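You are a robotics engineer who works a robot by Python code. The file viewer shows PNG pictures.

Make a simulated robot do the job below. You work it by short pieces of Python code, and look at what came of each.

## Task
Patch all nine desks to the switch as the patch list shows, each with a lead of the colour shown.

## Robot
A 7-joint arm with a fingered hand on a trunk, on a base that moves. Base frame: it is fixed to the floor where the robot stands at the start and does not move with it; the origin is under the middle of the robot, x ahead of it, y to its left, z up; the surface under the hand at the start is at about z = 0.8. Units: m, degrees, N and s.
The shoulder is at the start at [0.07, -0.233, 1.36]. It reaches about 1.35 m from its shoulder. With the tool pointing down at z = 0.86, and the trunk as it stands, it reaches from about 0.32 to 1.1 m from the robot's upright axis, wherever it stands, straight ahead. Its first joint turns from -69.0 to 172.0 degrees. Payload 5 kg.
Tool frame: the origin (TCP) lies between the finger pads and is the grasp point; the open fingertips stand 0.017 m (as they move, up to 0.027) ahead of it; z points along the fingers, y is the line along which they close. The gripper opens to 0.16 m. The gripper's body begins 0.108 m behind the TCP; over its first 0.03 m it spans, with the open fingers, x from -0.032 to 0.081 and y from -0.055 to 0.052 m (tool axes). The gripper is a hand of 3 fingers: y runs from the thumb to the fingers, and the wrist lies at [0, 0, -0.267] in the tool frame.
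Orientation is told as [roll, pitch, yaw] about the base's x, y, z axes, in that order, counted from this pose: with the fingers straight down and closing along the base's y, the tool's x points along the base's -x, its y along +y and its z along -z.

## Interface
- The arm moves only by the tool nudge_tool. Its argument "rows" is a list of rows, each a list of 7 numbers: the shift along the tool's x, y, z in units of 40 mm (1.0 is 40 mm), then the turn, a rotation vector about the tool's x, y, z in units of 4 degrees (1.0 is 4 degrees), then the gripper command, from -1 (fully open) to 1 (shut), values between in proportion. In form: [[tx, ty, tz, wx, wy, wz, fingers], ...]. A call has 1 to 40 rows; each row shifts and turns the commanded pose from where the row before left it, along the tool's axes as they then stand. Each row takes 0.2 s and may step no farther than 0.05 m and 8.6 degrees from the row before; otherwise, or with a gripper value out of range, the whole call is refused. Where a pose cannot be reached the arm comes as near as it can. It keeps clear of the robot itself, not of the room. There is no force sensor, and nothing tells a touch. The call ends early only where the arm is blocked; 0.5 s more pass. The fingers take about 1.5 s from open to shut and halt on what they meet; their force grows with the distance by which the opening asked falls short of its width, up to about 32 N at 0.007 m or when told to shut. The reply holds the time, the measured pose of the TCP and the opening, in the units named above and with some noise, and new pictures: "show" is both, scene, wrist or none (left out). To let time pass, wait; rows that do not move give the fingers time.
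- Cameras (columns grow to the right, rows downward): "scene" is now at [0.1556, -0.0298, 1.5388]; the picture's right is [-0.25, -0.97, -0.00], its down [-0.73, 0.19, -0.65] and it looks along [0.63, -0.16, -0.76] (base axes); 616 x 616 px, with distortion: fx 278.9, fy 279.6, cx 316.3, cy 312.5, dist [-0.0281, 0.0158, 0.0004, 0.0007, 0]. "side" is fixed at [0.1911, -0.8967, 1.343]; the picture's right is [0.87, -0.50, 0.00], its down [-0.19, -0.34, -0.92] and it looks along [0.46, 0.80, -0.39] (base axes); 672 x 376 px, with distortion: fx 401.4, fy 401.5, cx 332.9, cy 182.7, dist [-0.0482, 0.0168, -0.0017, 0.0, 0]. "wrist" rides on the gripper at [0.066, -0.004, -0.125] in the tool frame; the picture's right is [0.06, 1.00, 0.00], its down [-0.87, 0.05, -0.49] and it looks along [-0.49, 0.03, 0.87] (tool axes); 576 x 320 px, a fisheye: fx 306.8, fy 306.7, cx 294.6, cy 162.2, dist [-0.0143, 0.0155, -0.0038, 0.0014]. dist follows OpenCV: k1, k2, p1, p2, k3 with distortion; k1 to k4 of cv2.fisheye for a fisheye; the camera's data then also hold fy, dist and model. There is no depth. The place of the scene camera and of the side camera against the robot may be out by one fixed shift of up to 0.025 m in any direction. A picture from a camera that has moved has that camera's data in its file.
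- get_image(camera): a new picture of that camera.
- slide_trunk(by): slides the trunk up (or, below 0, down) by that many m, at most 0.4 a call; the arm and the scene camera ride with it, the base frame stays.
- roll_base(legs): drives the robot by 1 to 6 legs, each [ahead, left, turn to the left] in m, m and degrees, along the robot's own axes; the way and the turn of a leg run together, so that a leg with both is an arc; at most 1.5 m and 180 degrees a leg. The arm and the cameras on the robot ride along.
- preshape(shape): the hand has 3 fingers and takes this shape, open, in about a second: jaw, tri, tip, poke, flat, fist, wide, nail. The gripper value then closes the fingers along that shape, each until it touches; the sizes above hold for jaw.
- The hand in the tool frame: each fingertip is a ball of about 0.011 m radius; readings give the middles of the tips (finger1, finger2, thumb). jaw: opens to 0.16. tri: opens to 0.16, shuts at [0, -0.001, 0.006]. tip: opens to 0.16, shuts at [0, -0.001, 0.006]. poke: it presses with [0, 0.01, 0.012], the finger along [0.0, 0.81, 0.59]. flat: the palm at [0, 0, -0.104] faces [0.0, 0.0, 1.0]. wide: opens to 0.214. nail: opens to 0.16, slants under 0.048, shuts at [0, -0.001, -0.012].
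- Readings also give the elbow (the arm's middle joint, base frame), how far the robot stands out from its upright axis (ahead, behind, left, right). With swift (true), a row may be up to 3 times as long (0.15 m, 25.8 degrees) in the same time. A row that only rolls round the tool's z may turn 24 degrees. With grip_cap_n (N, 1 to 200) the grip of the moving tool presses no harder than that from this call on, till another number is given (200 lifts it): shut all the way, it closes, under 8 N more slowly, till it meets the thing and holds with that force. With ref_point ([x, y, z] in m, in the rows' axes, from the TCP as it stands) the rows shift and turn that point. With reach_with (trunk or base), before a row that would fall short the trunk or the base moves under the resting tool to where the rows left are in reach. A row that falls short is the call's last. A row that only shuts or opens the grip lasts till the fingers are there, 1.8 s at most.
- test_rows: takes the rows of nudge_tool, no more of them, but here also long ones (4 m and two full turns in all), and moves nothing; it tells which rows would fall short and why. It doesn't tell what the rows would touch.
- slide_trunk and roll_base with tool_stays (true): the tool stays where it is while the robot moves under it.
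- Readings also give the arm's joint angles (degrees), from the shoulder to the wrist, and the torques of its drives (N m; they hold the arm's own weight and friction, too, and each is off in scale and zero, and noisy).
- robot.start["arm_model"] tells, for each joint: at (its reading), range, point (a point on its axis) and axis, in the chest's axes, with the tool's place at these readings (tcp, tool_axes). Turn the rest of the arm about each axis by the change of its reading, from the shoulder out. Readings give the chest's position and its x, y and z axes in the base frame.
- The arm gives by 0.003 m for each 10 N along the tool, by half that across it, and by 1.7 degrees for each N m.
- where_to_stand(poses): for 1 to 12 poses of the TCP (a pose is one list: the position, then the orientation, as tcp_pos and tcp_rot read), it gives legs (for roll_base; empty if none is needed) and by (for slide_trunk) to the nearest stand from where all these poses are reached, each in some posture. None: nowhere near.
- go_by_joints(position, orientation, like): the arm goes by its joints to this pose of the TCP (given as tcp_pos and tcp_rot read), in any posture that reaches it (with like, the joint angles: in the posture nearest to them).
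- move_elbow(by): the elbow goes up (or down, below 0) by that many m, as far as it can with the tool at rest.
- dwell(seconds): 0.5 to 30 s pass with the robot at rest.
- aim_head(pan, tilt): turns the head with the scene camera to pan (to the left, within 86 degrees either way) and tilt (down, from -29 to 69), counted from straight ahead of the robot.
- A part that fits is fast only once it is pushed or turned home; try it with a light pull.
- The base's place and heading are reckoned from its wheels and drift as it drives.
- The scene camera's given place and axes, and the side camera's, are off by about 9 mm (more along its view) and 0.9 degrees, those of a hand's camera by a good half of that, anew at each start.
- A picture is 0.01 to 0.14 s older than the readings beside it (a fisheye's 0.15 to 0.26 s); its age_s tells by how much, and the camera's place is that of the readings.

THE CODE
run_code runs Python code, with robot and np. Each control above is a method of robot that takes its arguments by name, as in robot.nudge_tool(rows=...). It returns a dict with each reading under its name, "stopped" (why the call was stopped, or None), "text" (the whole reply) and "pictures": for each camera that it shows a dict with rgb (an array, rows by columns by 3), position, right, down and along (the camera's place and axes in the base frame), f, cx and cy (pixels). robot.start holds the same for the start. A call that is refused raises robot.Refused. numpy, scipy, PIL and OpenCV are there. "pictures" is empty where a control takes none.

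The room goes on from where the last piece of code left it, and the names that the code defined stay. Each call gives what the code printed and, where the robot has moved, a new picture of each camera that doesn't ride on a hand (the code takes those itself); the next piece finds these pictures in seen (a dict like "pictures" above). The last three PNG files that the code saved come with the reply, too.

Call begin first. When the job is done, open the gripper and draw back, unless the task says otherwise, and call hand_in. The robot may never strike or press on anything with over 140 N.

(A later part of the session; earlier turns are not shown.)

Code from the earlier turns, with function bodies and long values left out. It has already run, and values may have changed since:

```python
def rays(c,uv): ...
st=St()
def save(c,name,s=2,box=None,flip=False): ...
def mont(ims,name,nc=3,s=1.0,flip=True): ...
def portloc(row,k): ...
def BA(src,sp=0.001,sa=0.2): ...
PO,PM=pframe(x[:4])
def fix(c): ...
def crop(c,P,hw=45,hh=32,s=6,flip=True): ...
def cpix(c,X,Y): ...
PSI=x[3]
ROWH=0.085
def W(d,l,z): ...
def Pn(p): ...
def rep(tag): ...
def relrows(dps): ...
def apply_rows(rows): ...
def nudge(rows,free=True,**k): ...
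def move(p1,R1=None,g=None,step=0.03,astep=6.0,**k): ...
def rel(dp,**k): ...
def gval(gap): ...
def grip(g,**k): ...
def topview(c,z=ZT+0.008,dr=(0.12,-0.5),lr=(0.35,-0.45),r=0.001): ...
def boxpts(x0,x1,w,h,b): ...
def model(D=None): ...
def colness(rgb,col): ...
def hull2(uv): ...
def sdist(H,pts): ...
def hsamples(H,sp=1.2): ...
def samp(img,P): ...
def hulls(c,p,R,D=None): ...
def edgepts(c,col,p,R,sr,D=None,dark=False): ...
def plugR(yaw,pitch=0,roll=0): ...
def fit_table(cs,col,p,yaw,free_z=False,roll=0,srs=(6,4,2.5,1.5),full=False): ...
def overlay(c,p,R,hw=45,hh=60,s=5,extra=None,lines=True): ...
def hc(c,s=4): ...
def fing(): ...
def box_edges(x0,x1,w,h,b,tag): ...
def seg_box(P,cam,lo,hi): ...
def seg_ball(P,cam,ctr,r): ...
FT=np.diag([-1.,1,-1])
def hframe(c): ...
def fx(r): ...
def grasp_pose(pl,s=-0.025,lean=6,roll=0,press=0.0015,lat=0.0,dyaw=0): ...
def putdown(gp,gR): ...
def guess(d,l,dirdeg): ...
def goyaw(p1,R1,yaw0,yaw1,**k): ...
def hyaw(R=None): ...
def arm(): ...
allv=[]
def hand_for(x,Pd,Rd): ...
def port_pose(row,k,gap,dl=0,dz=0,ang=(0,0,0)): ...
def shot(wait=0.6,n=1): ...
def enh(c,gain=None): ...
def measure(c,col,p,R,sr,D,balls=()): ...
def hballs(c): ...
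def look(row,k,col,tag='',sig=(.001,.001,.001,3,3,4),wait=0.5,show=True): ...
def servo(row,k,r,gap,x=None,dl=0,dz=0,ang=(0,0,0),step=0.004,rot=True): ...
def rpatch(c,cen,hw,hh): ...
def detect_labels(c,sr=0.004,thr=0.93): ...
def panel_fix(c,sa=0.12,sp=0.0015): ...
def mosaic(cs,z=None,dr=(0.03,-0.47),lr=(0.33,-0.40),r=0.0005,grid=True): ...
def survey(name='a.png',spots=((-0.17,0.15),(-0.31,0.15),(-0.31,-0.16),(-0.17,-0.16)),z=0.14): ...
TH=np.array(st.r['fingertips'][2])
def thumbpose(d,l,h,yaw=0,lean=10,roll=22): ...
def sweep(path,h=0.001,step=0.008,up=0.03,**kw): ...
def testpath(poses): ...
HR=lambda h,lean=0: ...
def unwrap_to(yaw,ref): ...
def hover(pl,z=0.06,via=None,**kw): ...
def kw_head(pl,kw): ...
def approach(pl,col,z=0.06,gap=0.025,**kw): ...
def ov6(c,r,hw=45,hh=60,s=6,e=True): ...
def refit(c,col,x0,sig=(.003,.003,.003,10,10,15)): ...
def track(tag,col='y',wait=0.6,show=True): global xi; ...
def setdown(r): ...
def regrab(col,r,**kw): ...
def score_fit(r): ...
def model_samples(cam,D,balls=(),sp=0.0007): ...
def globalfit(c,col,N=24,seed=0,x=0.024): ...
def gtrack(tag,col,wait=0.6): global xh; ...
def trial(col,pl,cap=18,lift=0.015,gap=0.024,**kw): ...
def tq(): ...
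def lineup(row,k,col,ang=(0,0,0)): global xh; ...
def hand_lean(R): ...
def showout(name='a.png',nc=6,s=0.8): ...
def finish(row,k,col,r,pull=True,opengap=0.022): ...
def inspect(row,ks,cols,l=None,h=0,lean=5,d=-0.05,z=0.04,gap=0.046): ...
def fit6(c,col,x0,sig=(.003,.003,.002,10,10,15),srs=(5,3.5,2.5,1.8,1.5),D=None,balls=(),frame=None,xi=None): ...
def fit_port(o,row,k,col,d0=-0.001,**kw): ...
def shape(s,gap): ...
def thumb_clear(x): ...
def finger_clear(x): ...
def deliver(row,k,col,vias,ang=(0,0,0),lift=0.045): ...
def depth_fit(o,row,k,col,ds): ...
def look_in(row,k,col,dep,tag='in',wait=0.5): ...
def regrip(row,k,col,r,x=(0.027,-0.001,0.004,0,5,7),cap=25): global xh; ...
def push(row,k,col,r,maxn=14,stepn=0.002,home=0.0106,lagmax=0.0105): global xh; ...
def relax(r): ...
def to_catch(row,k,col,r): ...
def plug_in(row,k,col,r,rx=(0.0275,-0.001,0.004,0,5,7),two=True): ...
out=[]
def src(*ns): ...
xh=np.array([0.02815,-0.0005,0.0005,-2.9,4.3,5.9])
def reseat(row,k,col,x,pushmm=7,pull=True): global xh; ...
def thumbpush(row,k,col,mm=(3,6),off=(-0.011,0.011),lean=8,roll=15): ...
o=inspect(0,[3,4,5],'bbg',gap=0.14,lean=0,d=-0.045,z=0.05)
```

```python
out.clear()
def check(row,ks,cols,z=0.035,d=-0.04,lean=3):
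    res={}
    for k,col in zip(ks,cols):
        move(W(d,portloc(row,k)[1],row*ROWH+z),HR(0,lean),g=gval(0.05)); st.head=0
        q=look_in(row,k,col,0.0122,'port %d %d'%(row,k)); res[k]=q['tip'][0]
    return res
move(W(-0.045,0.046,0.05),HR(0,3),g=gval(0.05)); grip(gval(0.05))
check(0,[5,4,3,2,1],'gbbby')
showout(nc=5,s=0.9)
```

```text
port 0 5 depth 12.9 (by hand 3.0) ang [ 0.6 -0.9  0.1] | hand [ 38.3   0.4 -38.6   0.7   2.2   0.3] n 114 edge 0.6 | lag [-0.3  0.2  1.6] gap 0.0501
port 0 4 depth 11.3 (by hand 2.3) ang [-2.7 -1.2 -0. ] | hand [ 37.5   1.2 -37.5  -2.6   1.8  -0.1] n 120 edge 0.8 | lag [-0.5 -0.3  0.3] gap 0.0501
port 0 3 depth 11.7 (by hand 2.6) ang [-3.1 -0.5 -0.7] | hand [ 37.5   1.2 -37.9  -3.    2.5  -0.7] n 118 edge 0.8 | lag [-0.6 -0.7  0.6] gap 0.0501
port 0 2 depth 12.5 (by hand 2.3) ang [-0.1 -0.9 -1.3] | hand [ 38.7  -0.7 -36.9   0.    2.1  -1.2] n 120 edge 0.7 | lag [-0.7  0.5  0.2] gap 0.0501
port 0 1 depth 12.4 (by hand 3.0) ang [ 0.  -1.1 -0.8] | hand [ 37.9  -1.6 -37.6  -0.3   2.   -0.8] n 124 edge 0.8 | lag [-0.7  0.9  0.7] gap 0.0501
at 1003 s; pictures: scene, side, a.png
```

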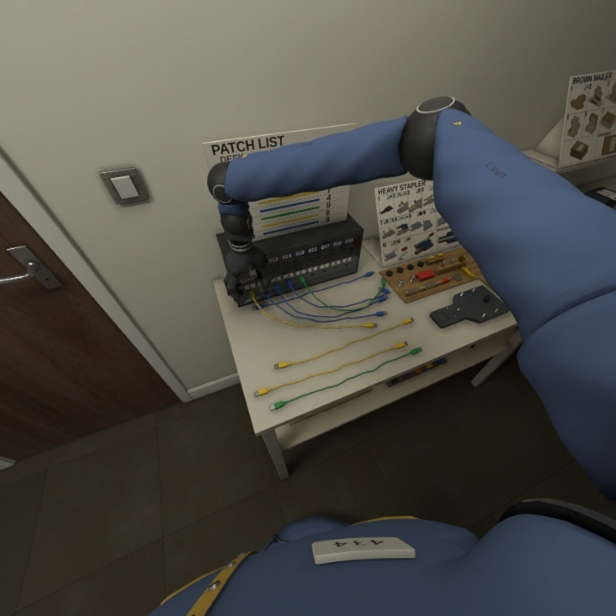

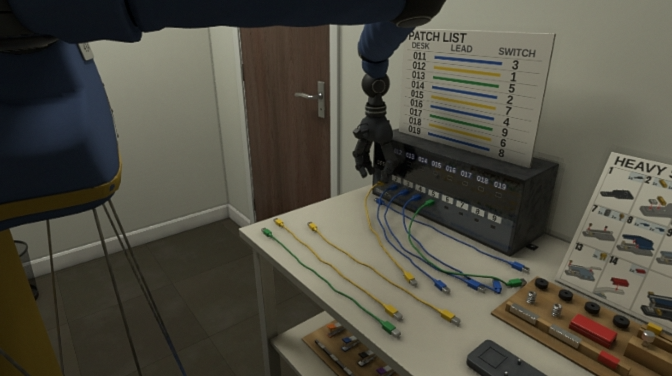

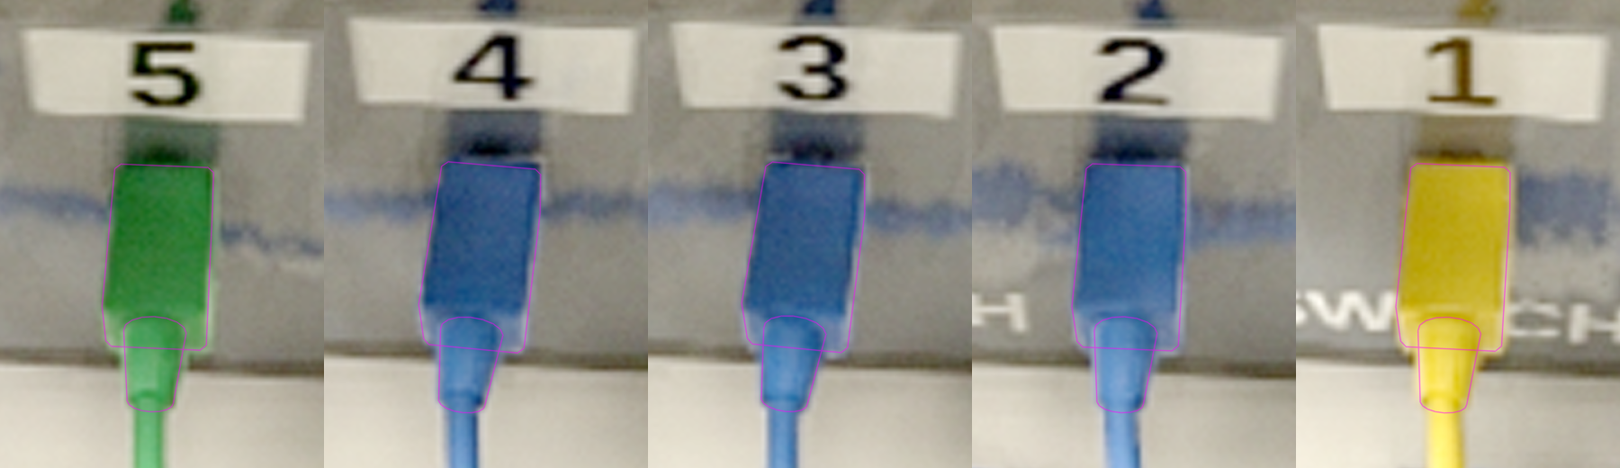

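```python
cs=allv[-12:-5]
ims=[enh(c)[::-1,::-1] for c in (cs[1],cs[2],cs[5],cs[6])]
mont([np.ascontiguousarray(i) for i in ims],'a.png',2,1.6,flip=False)
for c in cs: print(np.round(Pn(c['tcp'])*1000,1),np.round(c['tips']*1000,1).tolist())
```

```text
[-29.2   0.6   6.8] [[14.3, 21.0, 5.7], [-15.0, 20.5, 5.9], [-0.2, -22.3, 5.2]]
[-29.5   0.5   6.7] [[14.3, 21.0, 5.7], [-14.3, 20.7, 7.0], [-0.2, -22.3, 5.2]]
[-30.4   1.    4.1] [[14.9, 7.2, 4.9], [-14.9, 14.5, 6.2], [0.1, -17.0, 4.4]]
[-30.9   0.3   3.5] [[14.4, 3.5, 4.1], [-14.9, 14.5, 6.2], [-0.4, -14.6, 4.1]]
[-30.7   0.6   4.8] [[15.4, 2.8, 3.0], [-14.9, 14.5, 6.2], [-0.1, -14.0, 3.9]]
[-29.6   2.1   3.5] [[15.4, 2.8, 3.0], [-14.9, 14.5, 6.2], [-0.1, -14.0, 3.9]]
[-30.3  -1.9   3.3] [[14.8, 22.3, 5.9], [-15.1, 20.0, 5.7], [0.6, -23.4, 4.6]]
at 1003 s; pictures: a.png
```

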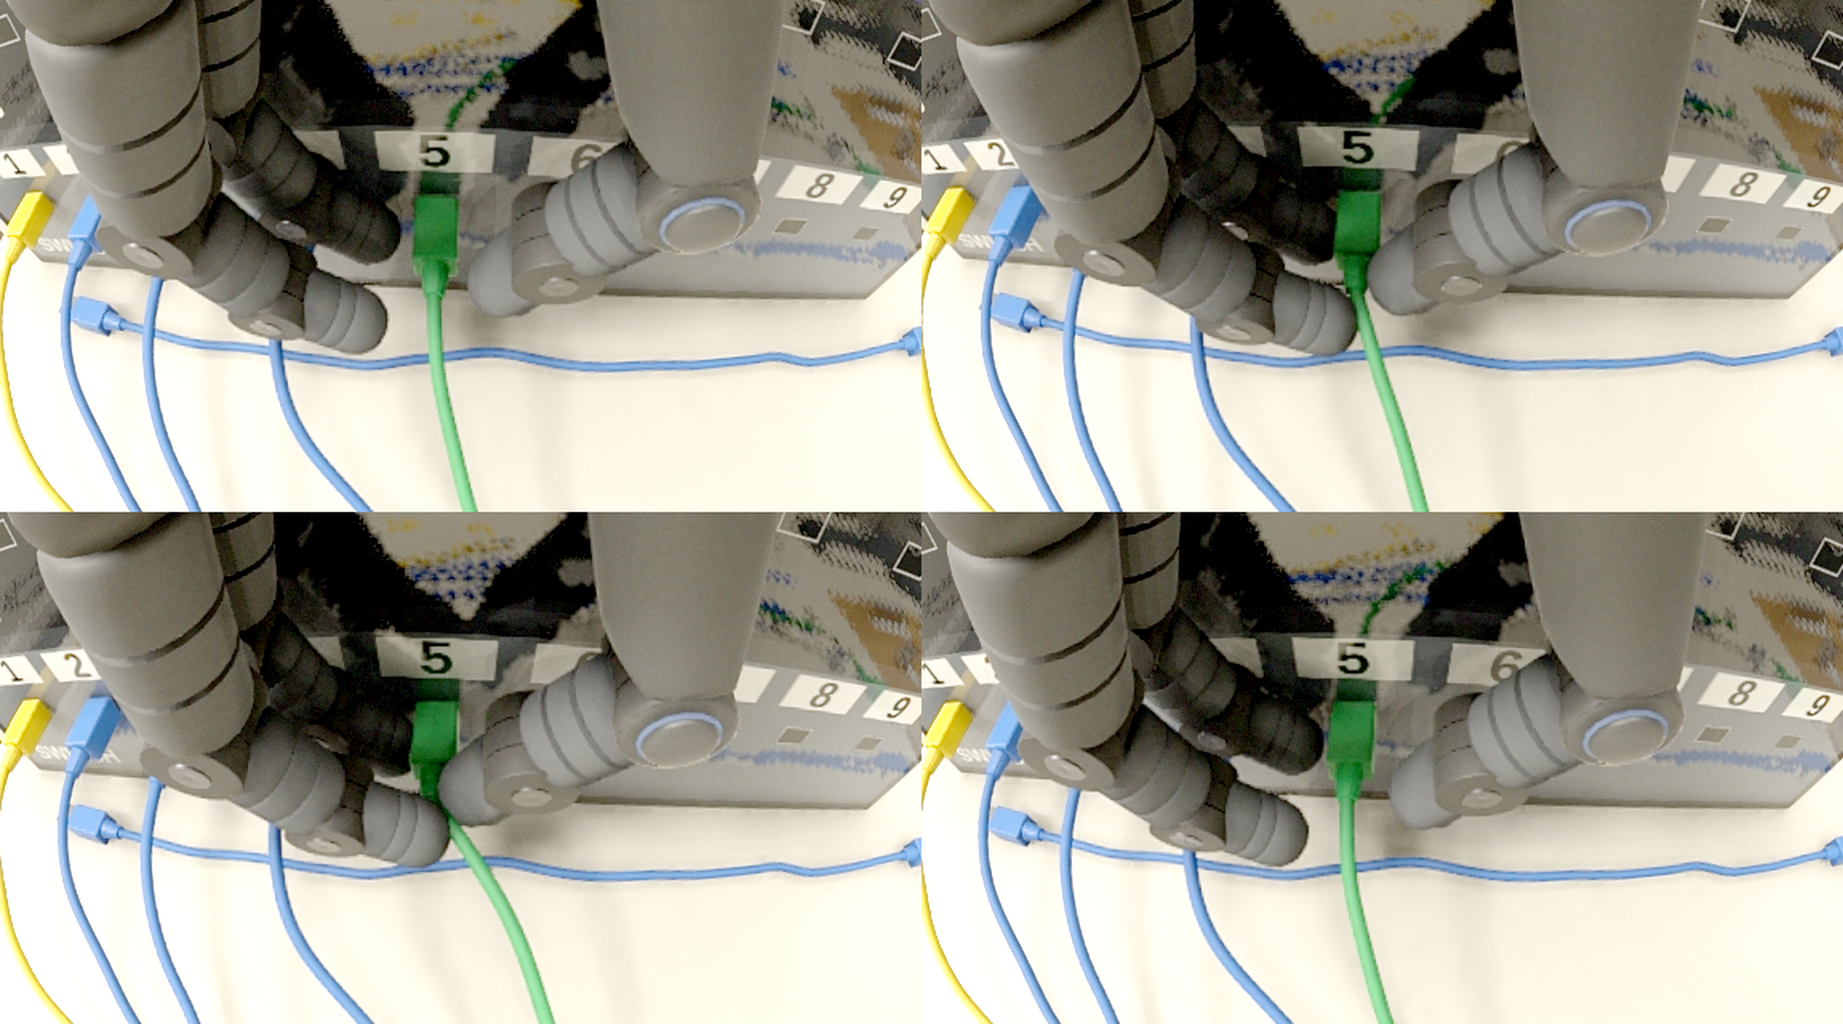

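```python
def kn(c,u,v,xt):
    # pixel in the flipped 1.6x picture -> point on the tool plane x=xt, in the upright hand frame
    uv=np.array([[575-u/1.6,319-v/1.6]]); d=rays(c,uv)[0]; o=c['R'].T@(c['position']-c['tcp']); d=c['R'].T@d
    p=o+d*(xt-o[0])/d[0]; return np.round(FT.T@p*1000,1)
c=cs[1]
for xt in (0.0245,0.026): print('f dist',kn(c,272,325,xt),'f mid',kn(c,143,250,xt))
for xt in (-0.0055,-0.004): print('f2 dist',kn(c,287,230,xt))
for xt in (0.011,0.0123): print('thumb dist',kn(c,560,287,xt),'mid',kn(c,703,222,xt+0.002))
c=cs[5]
print('closed f',kn(c,322,838-512,0.025),'thumb',kn(c,533,797-512,0.0115))
print(FT)
```

```text
f dist [-24.5  37.5  12.7] f mid [-24.5  55.1  49.9]
f dist [-26.   35.7  17. ] f mid [-26.   52.6  52.8]
f2 dist [ 5.5 40.6 10.2]
f2 dist [ 4.  39.5 12.7]
thumb dist [-11.  -35.   16.3] mid [-13.  -57.5  52.1]
thumb dist [-12.3 -34.4  19. ] mid [-14.3 -56.3  54. ]
closed f [-25.   22.8  16.8] thumb [-11.5 -27.8  17.8]
[[-1.  0.  0.]
 [ 0.  1.  0.]
 [ 0.  0. -1.]]
at 1003 s; pictures: none, as the robot has not moved
```

```python
def reseat(row,k,col,x=(0.029,0.0,-0.0100,0,5,0),pushmm=6,gap=0.017,cap=20):
    global xh
    x=np.array(x,float)
    Pd=PO+PM@(portloc(row,k)+[-0.0006,0,0]); p1,R1=hand_for(x,Pd,PM)
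    move(p1+PM@[-0.015,0,0.035],R1,step=0.02)
    if abs(st.g-gval(gap))>0.005: grip(gval(gap))
    move(p1+PM@[-0.004,0,0.018],R1,step=0.008); st.head=0
    o=panel_fix(shot()); xh=x.copy()
    move(st.p+(p1+PM@[-0.002,0,0.006]-o['tcp']),R1@o['R'].T@st.R,step=0.005,free=False)
    o=panel_fix(shot()); move(st.p+(p1-o['tcp']),step=0.004,free=False)
    r=look_in(row,k,col,0.012,'placed'); st.lag0=(r['o']['tcp']-st.p)@PM; st.tq0=tq()
    grip(1.0,grip_cap_n=cap,free=False); robot.dwell(seconds=0.5)
    rel((pushmm/1000,0,0),free=False,step=0.002); r=look_in(row,k,col,0.012,'push'); print('      dtq',np.round(tq()-st.tq0,2)[3:])
    lag=-((r['o']['tcp']-st.p)@PM-st.lag0)[0]; rel((-lag+0.001,0,0),free=False,step=0.003)
    grip(gval(gap),free=False); rel((-0.001,0,0.003),free=False); q=look_in(row,k,col,0.012,'open')
    rel((-0.003,0,0.022),step=0.006); return q
out.clear()
move(W(-0.045,0.046,0.05),HR(0,5))
reseat(0,4,'b'); reseat(0,3,'b')
check(0,[2,3,4,5],'bbbg')
showout(nc=5,s=0.8)
```

```text
placed depth 11.5 (by hand 11.8) ang [-2.8 -1.1 -0.7] | hand [28.7  0.9 -9.6 -2.8  3.9 -0.8] n 113 edge 0.8 | lag [-1.1 -0.6  0.9] gap 0.0177
push depth 12.2 (by hand 12.9) ang [ 2.6 -0.8 -0.1] | hand [28.4  0.3 -9.   2.7  3.9  0.2] n 77 edge 0.6 | lag [-5.9 -0.5  0.2] gap 0.0052
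      dtq [-4.9   3.78 -2.3  -0.08]
open depth 12.4 (by hand 13.4) ang [ 1.1 -1.8  0.7] | hand [ 27.9   0.9 -12.4   1.1   3.3   0.9] n 119 edge 0.7 | lag [-0.7 -1.   0.5] gap 0.017
placed depth 11.6 (by hand 12.3) ang [-2.7 -1.2 -0.8] | hand [28.3  0.7 -9.9 -2.7  3.8 -1.1] n 111 edge 0.8 | lag [-1.7 -0.2  0.7] gap 0.0168
push depth 12.6 (by hand 13.2) ang [ 1.6 -0.3 -0.4] | hand [ 28.4   0.3 -10.2   1.4   4.3  -0.5] n 69 edge 0.7 | lag [-6.6 -0.5  1.1] gap 0.0056
      dtq [-4.4   3.53 -2.55 -0.07]
open depth 12.4 (by hand 13.2) ang [ 0.5 -1.  -0.4] | hand [ 27.9   0.9 -13.8   0.4   4.   -0.5] n 117 edge 0.7 | lag [-1.8 -0.8  1.7] gap 0.016
port 0 2 depth 12.4 (by hand 1.2) ang [-0.8 -1.2 -1.7] | hand [ 38.8  -0.5 -37.4  -0.8   1.8  -2. ] n 120 edge 0.7 | lag [-0.7  0.4  0.9] gap 0.0483
port 0 3 depth 12.4 (by hand 1.8) ang [ 1.1 -1.  -1.3] | hand [ 38.3   0.4 -36.8   1.1   1.8  -1.2] n 119 edge 0.7 | lag [-0.6 -0.3  0.1] gap 0.0483
port 0 4 depth 12.1 (by hand -0.4) ang [ 1.  -1.1 -1.1] | hand [ 40.2   0.6 -38.1   1.    1.6  -1.1] n 117 edge 0.8 | lag [-1.7 -0.3  1.1] gap 0.0483
port 0 5 depth 12.4 (by hand 1.4) ang [ 0.4  0.  -0.3] | hand [ 38.6   1.9 -37.3   0.5   3.1  -0.2] n 117 edge 0.6 | lag [-0.7 -1.1  0.1] gap 0.0483
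at 1037 s; pictures: scene, side, a.png
```

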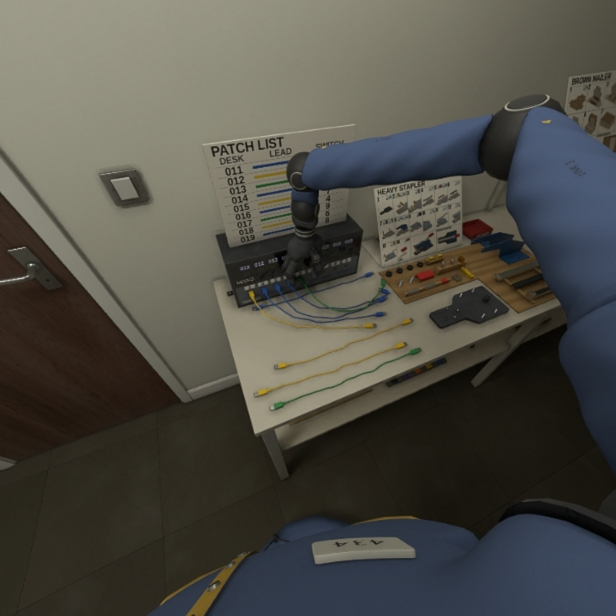

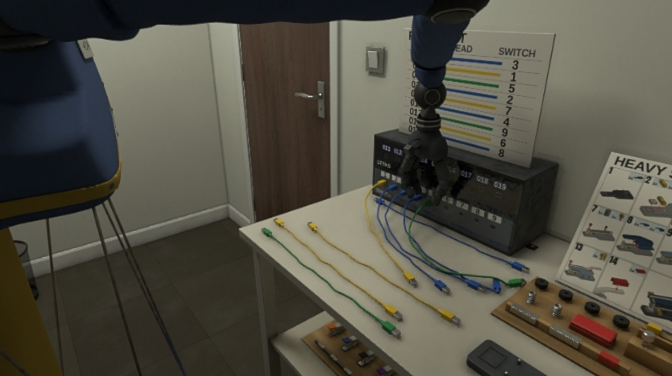

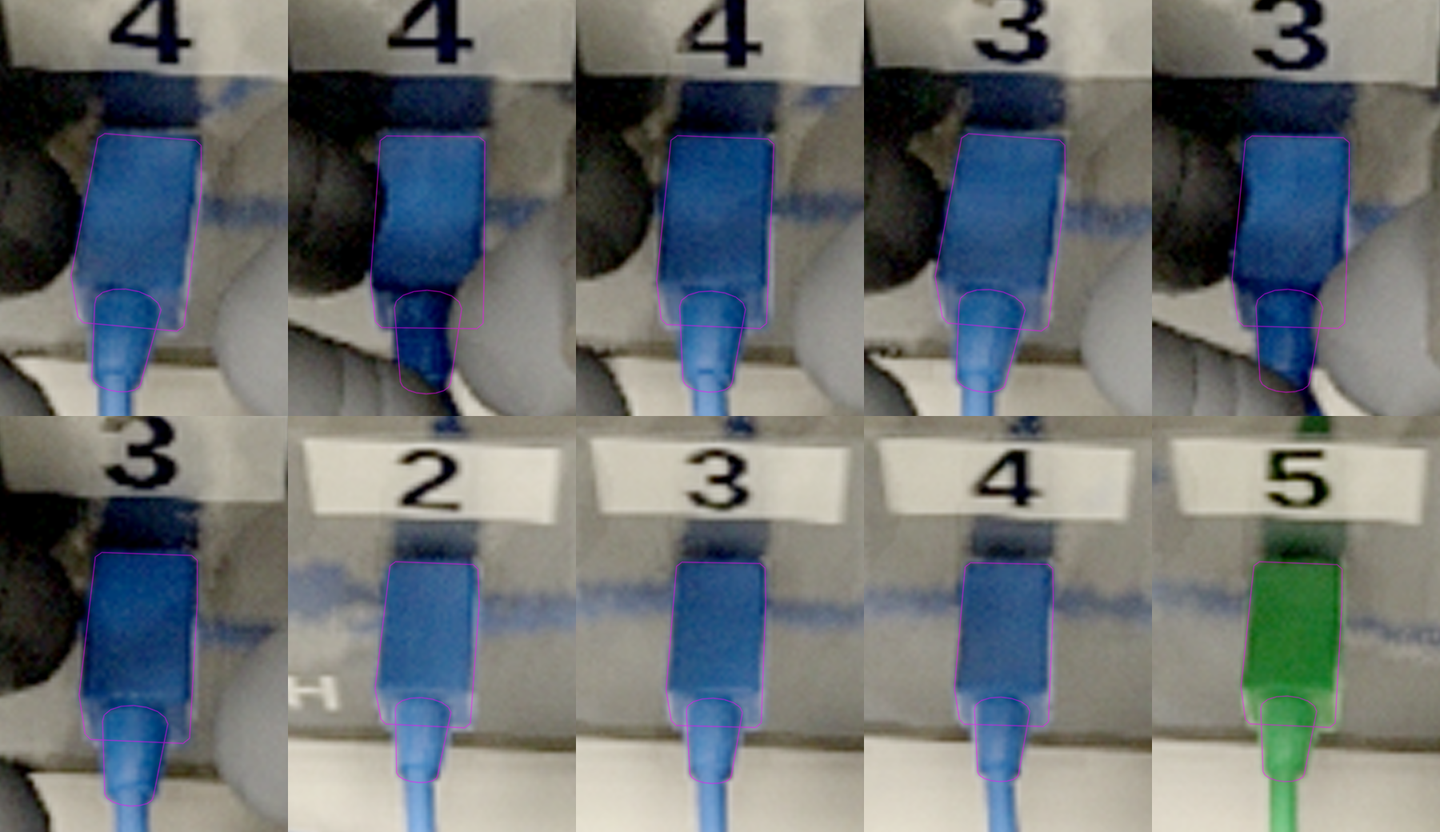

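```python
move(W(-0.12,0.0,0.10),HR(0,0),step=0.02)
shape('nail',0.16)
survey(spots=((-0.17,0.12),(-0.31,0.12),(-0.31,-0.16),(-0.17,-0.19))); st.head=0
```

```text
at 1050 s; pictures: scene, side, a.png
```

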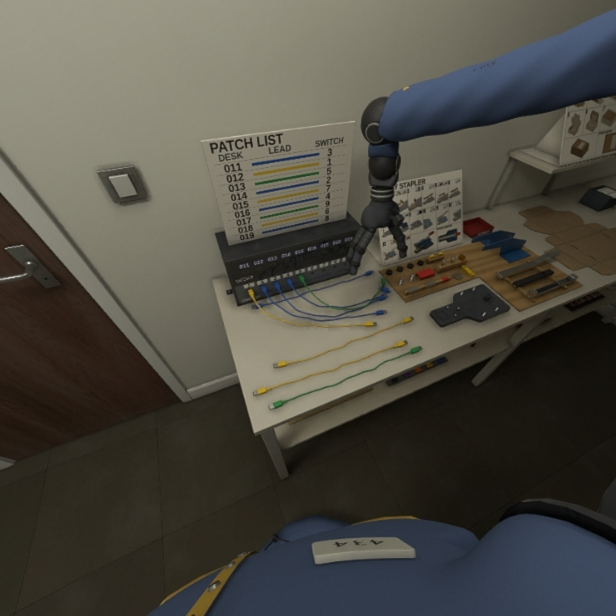

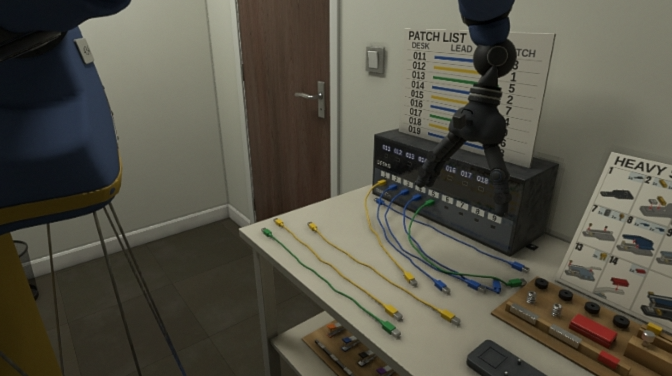

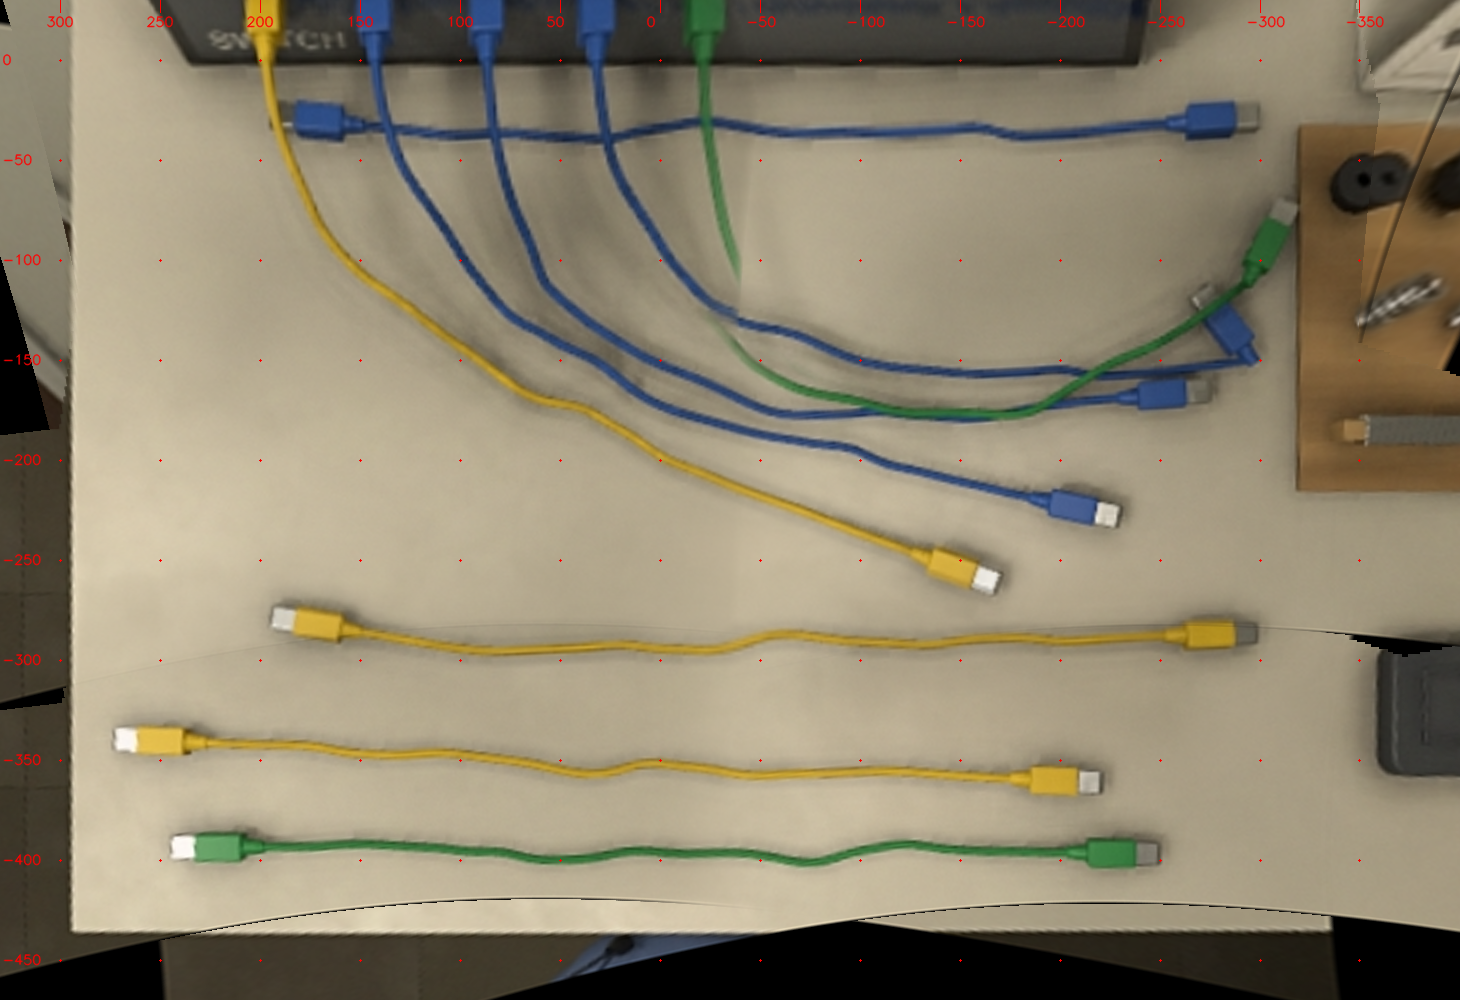

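```python
NEG=dict(s=-0.0245,lean=5,press=0.002)
out.clear()
move(W(-0.22,-0.15,0.10),HR(0,0),step=0.03); grip(gval(0.025))
pl=approach(guess(-0.254,-0.146,-112),'y',**NEG)
out.append(st.c['rgb'][::-1,::-1].copy())
pl,gp,gR,r=trial('y',pl,cap=20,**NEG)
print(thumb_clear(xh),finger_clear(xh))
showout(nc=3,s=1)
```

```text
found [-0.2583 -0.1578 -0.054 ] -109.6 112 0.07
[ 1.7 -1.1  2.5] 0.0244 [[15.4, 22.0, -11.7], [-14.6, 22.8, -10.9], [0.2, -24.1, -12.3]]
open [24.3  -1.55  5.54] ypr [-0.5  3.6  0.3] n 154 rms 0.18
firm 76 [25.27 -1.75  5.44] ypr [ 2.   0.9 -5.7] n 92 rms 0.18 spread 1 [0. 0. 0. 0. 0. 0.] gap 0.0034 [  6.   14.5 -16.7]
-5.546529833306433 2.436215085790607
at 1068 s; pictures: scene, side, a.png
```

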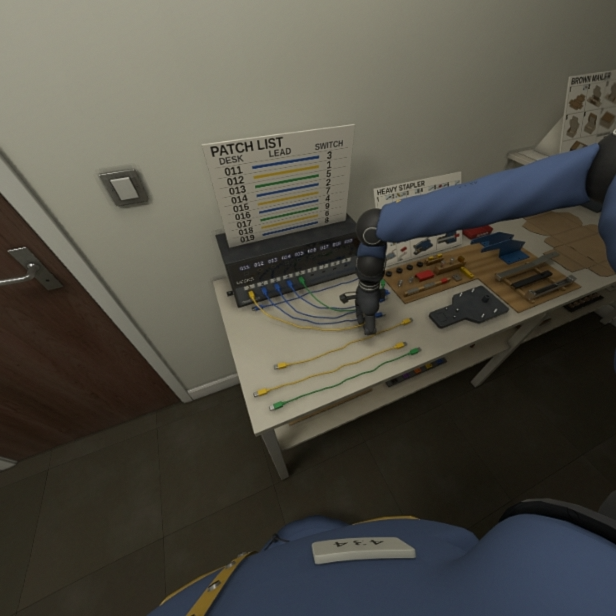

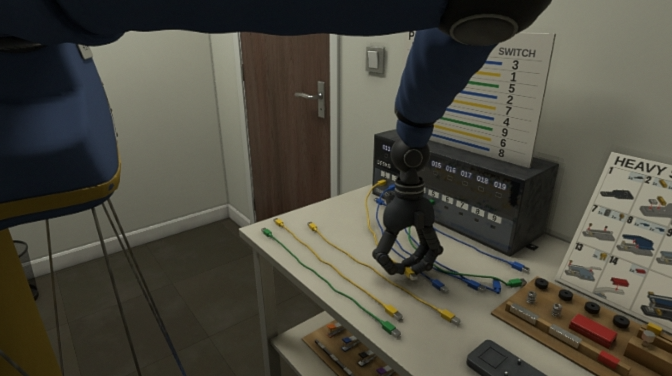

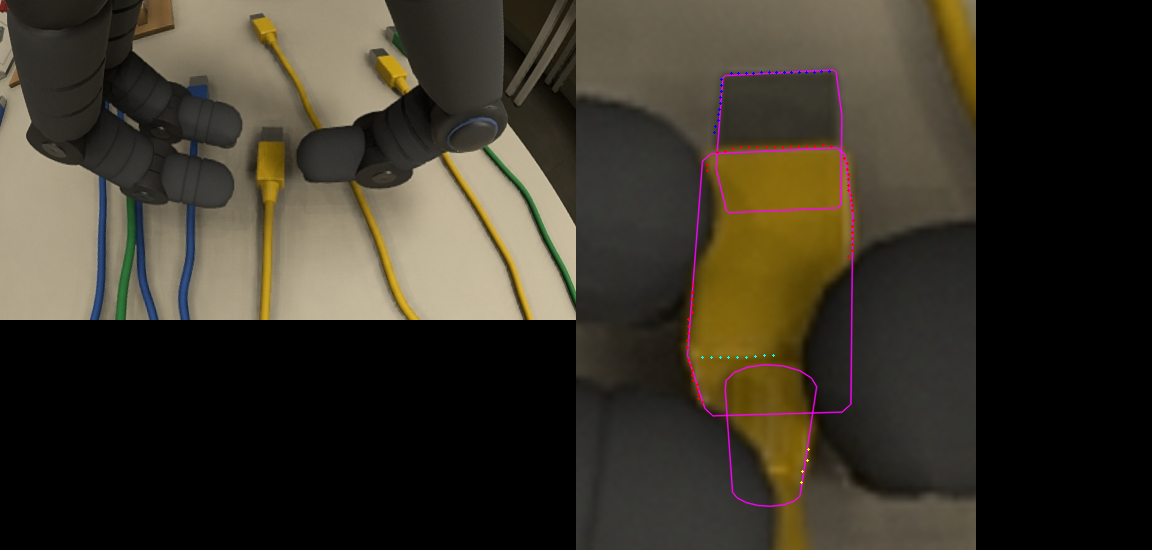

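```python
out.clear()
r=deliver(1,2,'y',vias=[(-0.24,-0.08,0.06,-75),(-0.20,0.03,0.11,-40),(-0.13,0.11,0.115,-10)])
showout(nc=5,s=0.8); save(r['o'],'b.png',2,flip=True)
```

```text
carried 80 [26.08 -1.67  4.68] ypr [ 1.7 -0.1 -6.1] n 94 rms 0.14 spread 3 [0.5 0.1 0.7 0.1 0.5 0.5] gap 0.0035 [  6.   14.5 -16.7]
   clear thumb -4.6 fingers 3.6
far tip [-22.33   0.06   2.74] (ref [-21.96   0.18   2.61] ) ang [ 0.2  0.7 -0.8] | hand [25.72 -1.78  5.04] ypr [ 1.7  0.9 -6.7] n 93 rms 0.24 | lag [-0.2 -0.2  0.7] nd 21 gap 0.0035
9 tip [-9.26  0.07  0.21] (ref [-9.25  0.   -0.02] ) ang [ 0.4 -0.  -0.4] | hand [25.85 -1.68  5.1 ] ypr [ 1.8  0.4 -6.9] n 83 rms 0.17 | lag [-0.4 -0.4  0.7] nd 11 gap 0.0035
4 tip [-3.99 -0.56  0.43] (ref [-4.1  -0.3   0.55] ) ang [-0.7  0.1  0.6] | hand [25.97 -1.85  4.87] ypr [ 1.2  0.3 -6. ] n 87 rms 0.21 | lag [-0.5 -0.6  1.4] nd 12 gap 0.0035
1 tip [-1.19  0.22 -0.66] (ref [-1.22  0.42 -0.38] ) ang [-0.8  0.8  0.2] | hand [25.92 -1.86  4.83] ypr [ 1.   1.  -6.3] n 92 rms 0.36 | lag [-0.8 -0.1  1. ] nd 9 gap 0.0035
    dtq [-0.35 -0.42  0.12 -0.54  0.07  0.02 -0.01]
at 1084 s; pictures: scene, side, a.png, b.png
```

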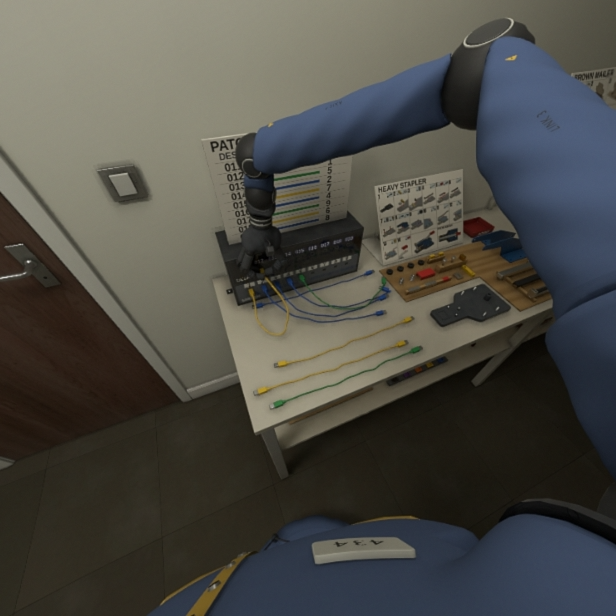

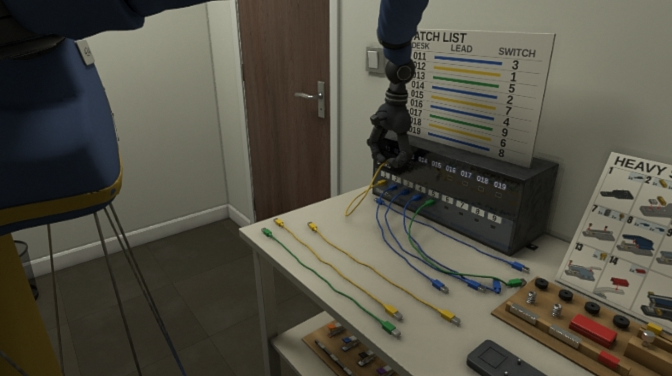

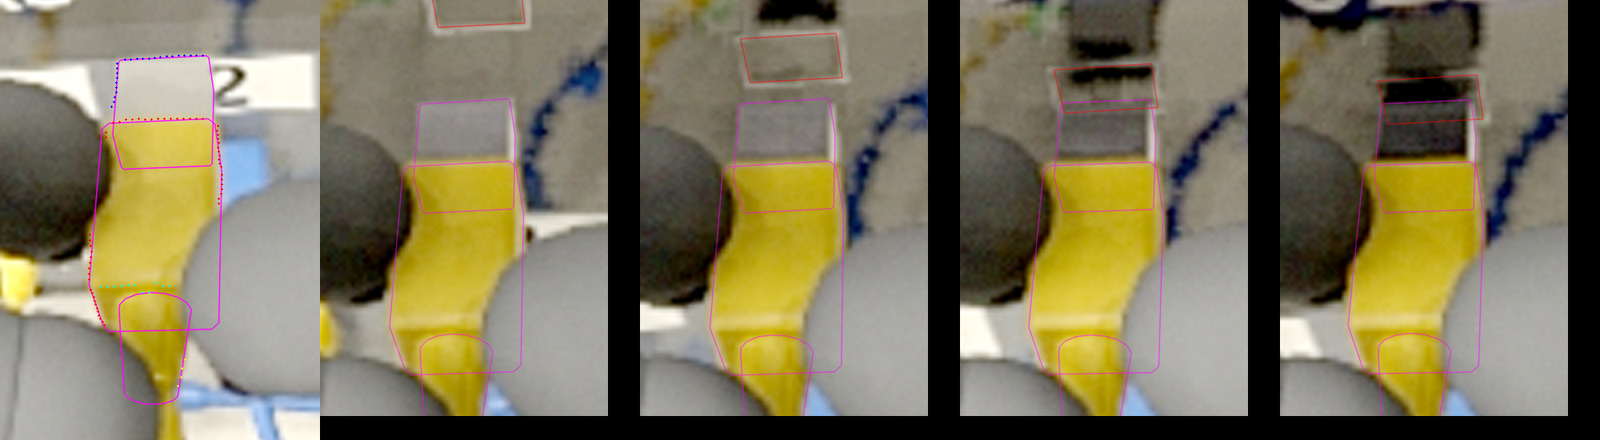

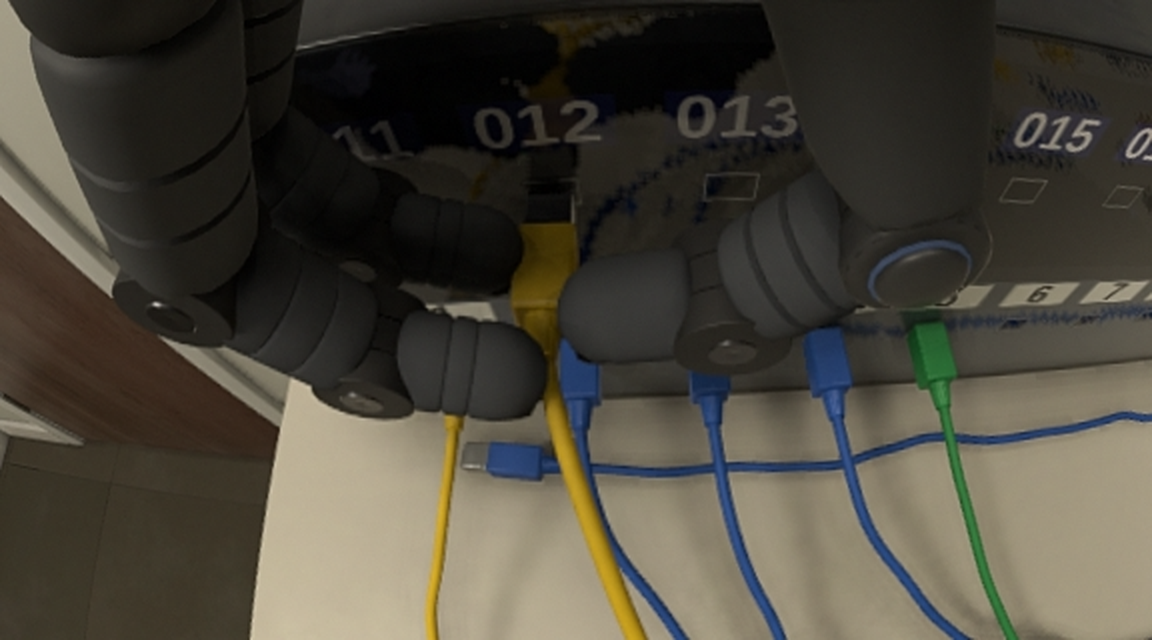

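```python
out.clear()
r,ok=plug_in(1,2,'y',r,rx=(0.0275,-0.001,0.004,0,5,2)); print(ok)
showout(nc=6,s=0.7)
```

```text
enter tip [ 0.91  0.3  -0.18] (ref [ 0.66  0.63 -0.4 ] ) ang [-1.2 -0.7  1.2] | hand [26.15 -1.87  5.  ] ypr [ 0.8 -0.6 -5.3] n 92 rms 0.27 | lag [-0.9  0.3  0.7] nd 9 gap 0.0035
      lean 0.3 extra lag 0.3 dtq [-0.53  0.12 -0.01  0.03]
enter tip [2.21 0.3  0.68] (ref [ 1.9   0.31 -0.01] ) ang [-0.4 -1.1 -1. ] | hand [26.2  -1.7   5.38] ypr [ 1.7 -0.8 -7.4] n 91 rms 0.29 | lag [-1.6 -0.   1. ] nd 10 gap 0.0032
      lean 0.3 extra lag 1.1 dtq [-1.03  0.45 -0.18  0.03]
enter tip [ 4.03 -0.04  0.76] (ref [ 3.45  0.71 -0.5 ] ) ang [-1.6 -2.6 -3.6] | hand [26.5  -2.12  5.67] ypr [  0.6  -2.5 -10.1] n 77 rms 0.21 | lag [-2.1  0.3  0.6] nd 8 gap 0.0025
      lean 0.3 extra lag 1.5 dtq [-2.08  0.91 -0.73 -0.08]
in depth 5.3 (by hand 5.0) ang [-1.5 -1.6 -3. ] | hand [26.3 -2.1  5.5  0.6 -1.4 -9.5] n 70 edge 0.9 | lag [-2.5  0.3  0.6] gap 0.0023
      lean 0.3 extra lag 2.0 dtq [-2.57  1.18 -1.02 -0.02]
open depth 5.6 (by hand 4.6) ang [ 1.3 -2.6 -1.2] | hand [27.1 -2.5  5.2  3.6 -2.  -7.6] n 113 edge 0.6 | lag [-1.1  0.4  0.9] gap 0.0215
placed depth 5.0 (by hand 4.9) ang [ 1.7 -1.6 -1.7] | hand [27.6 -0.9  4.   1.9  3.5  0.2] n 123 edge 1.0 | lag [-1.8 -0.   1. ] gap 0.0215
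gripped depth 5.0 (by hand 4.8) ang [ 0.3 -1.8  0.2] | hand [27.6 -0.5  3.3  0.4  3.3  2. ] n 59 edge 1.0 | lag [-1.9  0.2  1.6] gap 0.0024
in depth 5.6 (by hand 5.8) ang [ 0.7 -1.7  0.6] | hand [27.4 -0.4  3.3  0.8  3.4  2.4] n 60 edge 1.0 | lag [-3.1 -0.2  1.6] gap 0.0022
      lean 5.1 extra lag 1.3 dtq [-1.89  0.53 -1.1   0.11]
in depth 6.7 (by hand 7.0) ang [ 0.5 -1.4 -1.3] | hand [27.3 -0.5  3.4  0.6  3.7  0.5] n 58 edge 1.0 | lag [-3.8 -0.1  1.5] gap 0.0022
      lean 5.1 extra lag 2.0 dtq [-2.93  1.43 -1.68  0.07]
in depth 7.2 (by hand 7.6) ang [-0.1 -1.6 -1.2] | hand [27.1 -0.6  3.9  0.   3.5  0.5] n 61 edge 1.0 | lag [-5.  0.  1.] gap 0.0026
      lean 5.2 extra lag 3.2 dtq [-4.86  2.3  -2.37  0.04]
in depth 10.1 (by hand 10.1) ang [-0.4 -1.3 -0.7] | hand [27.2 -0.6  3.4 -0.3  3.9  1. ] n 57 edge 1.0 | lag [-4.4  0.3  1.5] gap 0.0026
      lean 5.2 extra lag 2.6 dtq [-4.16  1.99 -2.06  0.05]
in depth 11.8 (by hand 12.0) ang [-0.6 -1.4 -0.3] | hand [27.  -0.8  3.7 -0.5  3.8  1.4] n 60 edge 0.9 | lag [-4.4  0.6  1.1] gap 0.002
      lean 5.3 extra lag 2.6 dtq [-3.46  2.02 -1.83  0.06]
in depth 12.4 (by hand 12.3) ang [ 0.6 -1.7 -0.4] | hand [27.3 -0.4  3.7  0.6  3.5  1.4] n 60 edge 0.8 | lag [-6.1  0.3  1.1] gap 0.0027
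      lean 5.2 extra lag 4.3 dtq [-6.13  2.72 -3.04  0.04]
in depth 12.7 (by hand 12.9) ang [ 0.3 -1.3 -0.9] | hand [27.  -0.4  3.7  0.3  4.   0.9] n 62 edge 0.8 | lag [-7.6  0.2  1.2] gap 0.0026
      lean 5.2 extra lag 5.8 dtq [-8.92  4.14 -4.6   0.05]
in depth 12.8 (by hand 13.0) ang [ 0.3 -1.4 -1.1] | hand [26.9 -0.4  3.3  0.3  3.8  0.8] n 60 edge 0.8 | lag [-9.4  0.3  1.7] gap 0.0028
      lean 5.2 extra lag 7.6 dtq [-10.63   5.25  -5.36   0.03]
HOME
open depth 12.6 (by hand 13.4) ang [ 0.4 -1.1 -0.3] | hand [26.2 -0.6  3.7  0.5  3.9  1.5] n 123 edge 0.7 | lag [-1.3  0.4  1.4] gap 0.0226
home
at 1107 s; pictures: scene, side, a.png
```

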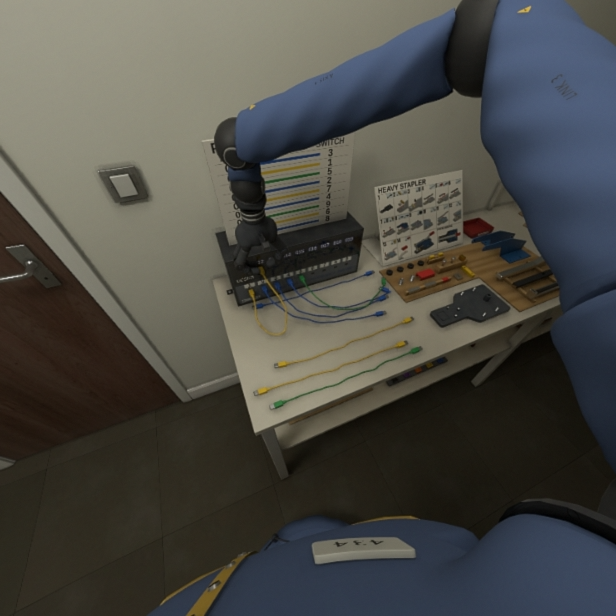

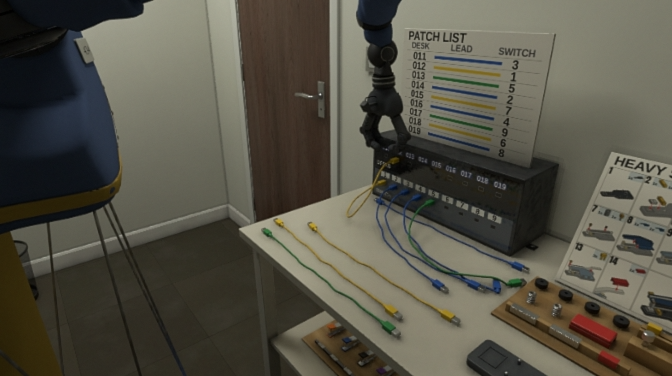

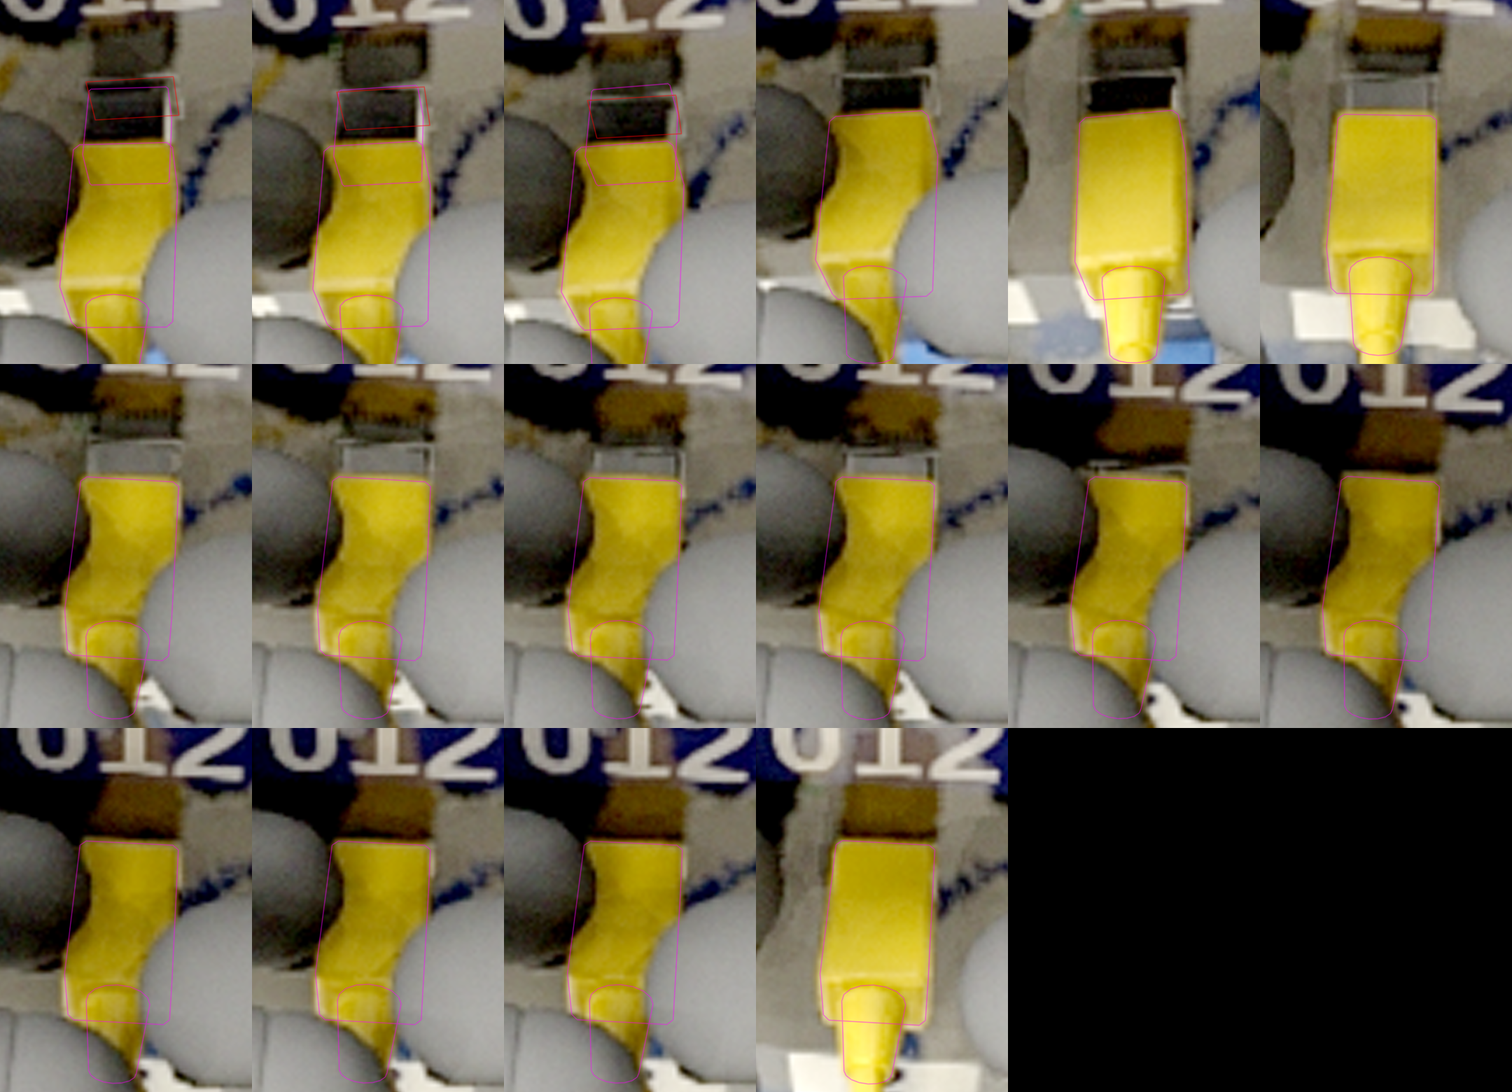

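```python
out.clear()
rel((-0.04,0,0.02),step=0.02)
move(W(-0.20,-0.15,0.13),HR(0,0),step=0.03); grip(gval(0.025))
pl=approach(guess(-0.224,-0.205,-102),'b',**NEG)
out.append(st.c['rgb'][::-1,::-1].copy())
pl,gp,gR,r=trial('b',pl,cap=20,**NEG)
print(thumb_clear(xh),finger_clear(xh))
showout(nc=3,s=1)
```

```text
found [-0.2266 -0.2132 -0.054 ] -97.0 113 0.17
[-0.3  1.3  2. ] 0.0247 [[15.3, 21.4, -11.9], [-14.9, 23.4, -11.2], [0.5, -23.6, -13.2]]
open [23.99 -1.14  4.82] ypr [ 0.   4.2 -0.1] n 157 rms 0.18
firm 76 [26.08 -2.22  5.01] ypr [ -2.6  -1.7 -12.4] n 110 rms 0.27 spread 3 [0.4 0.  0.5 0.1 0.4 0.4] gap 0.0053 [  7.9  14.3 -15. ]
-8.962518408087858 7.589894556419883
at 1124 s; pictures: scene, side, a.png
```

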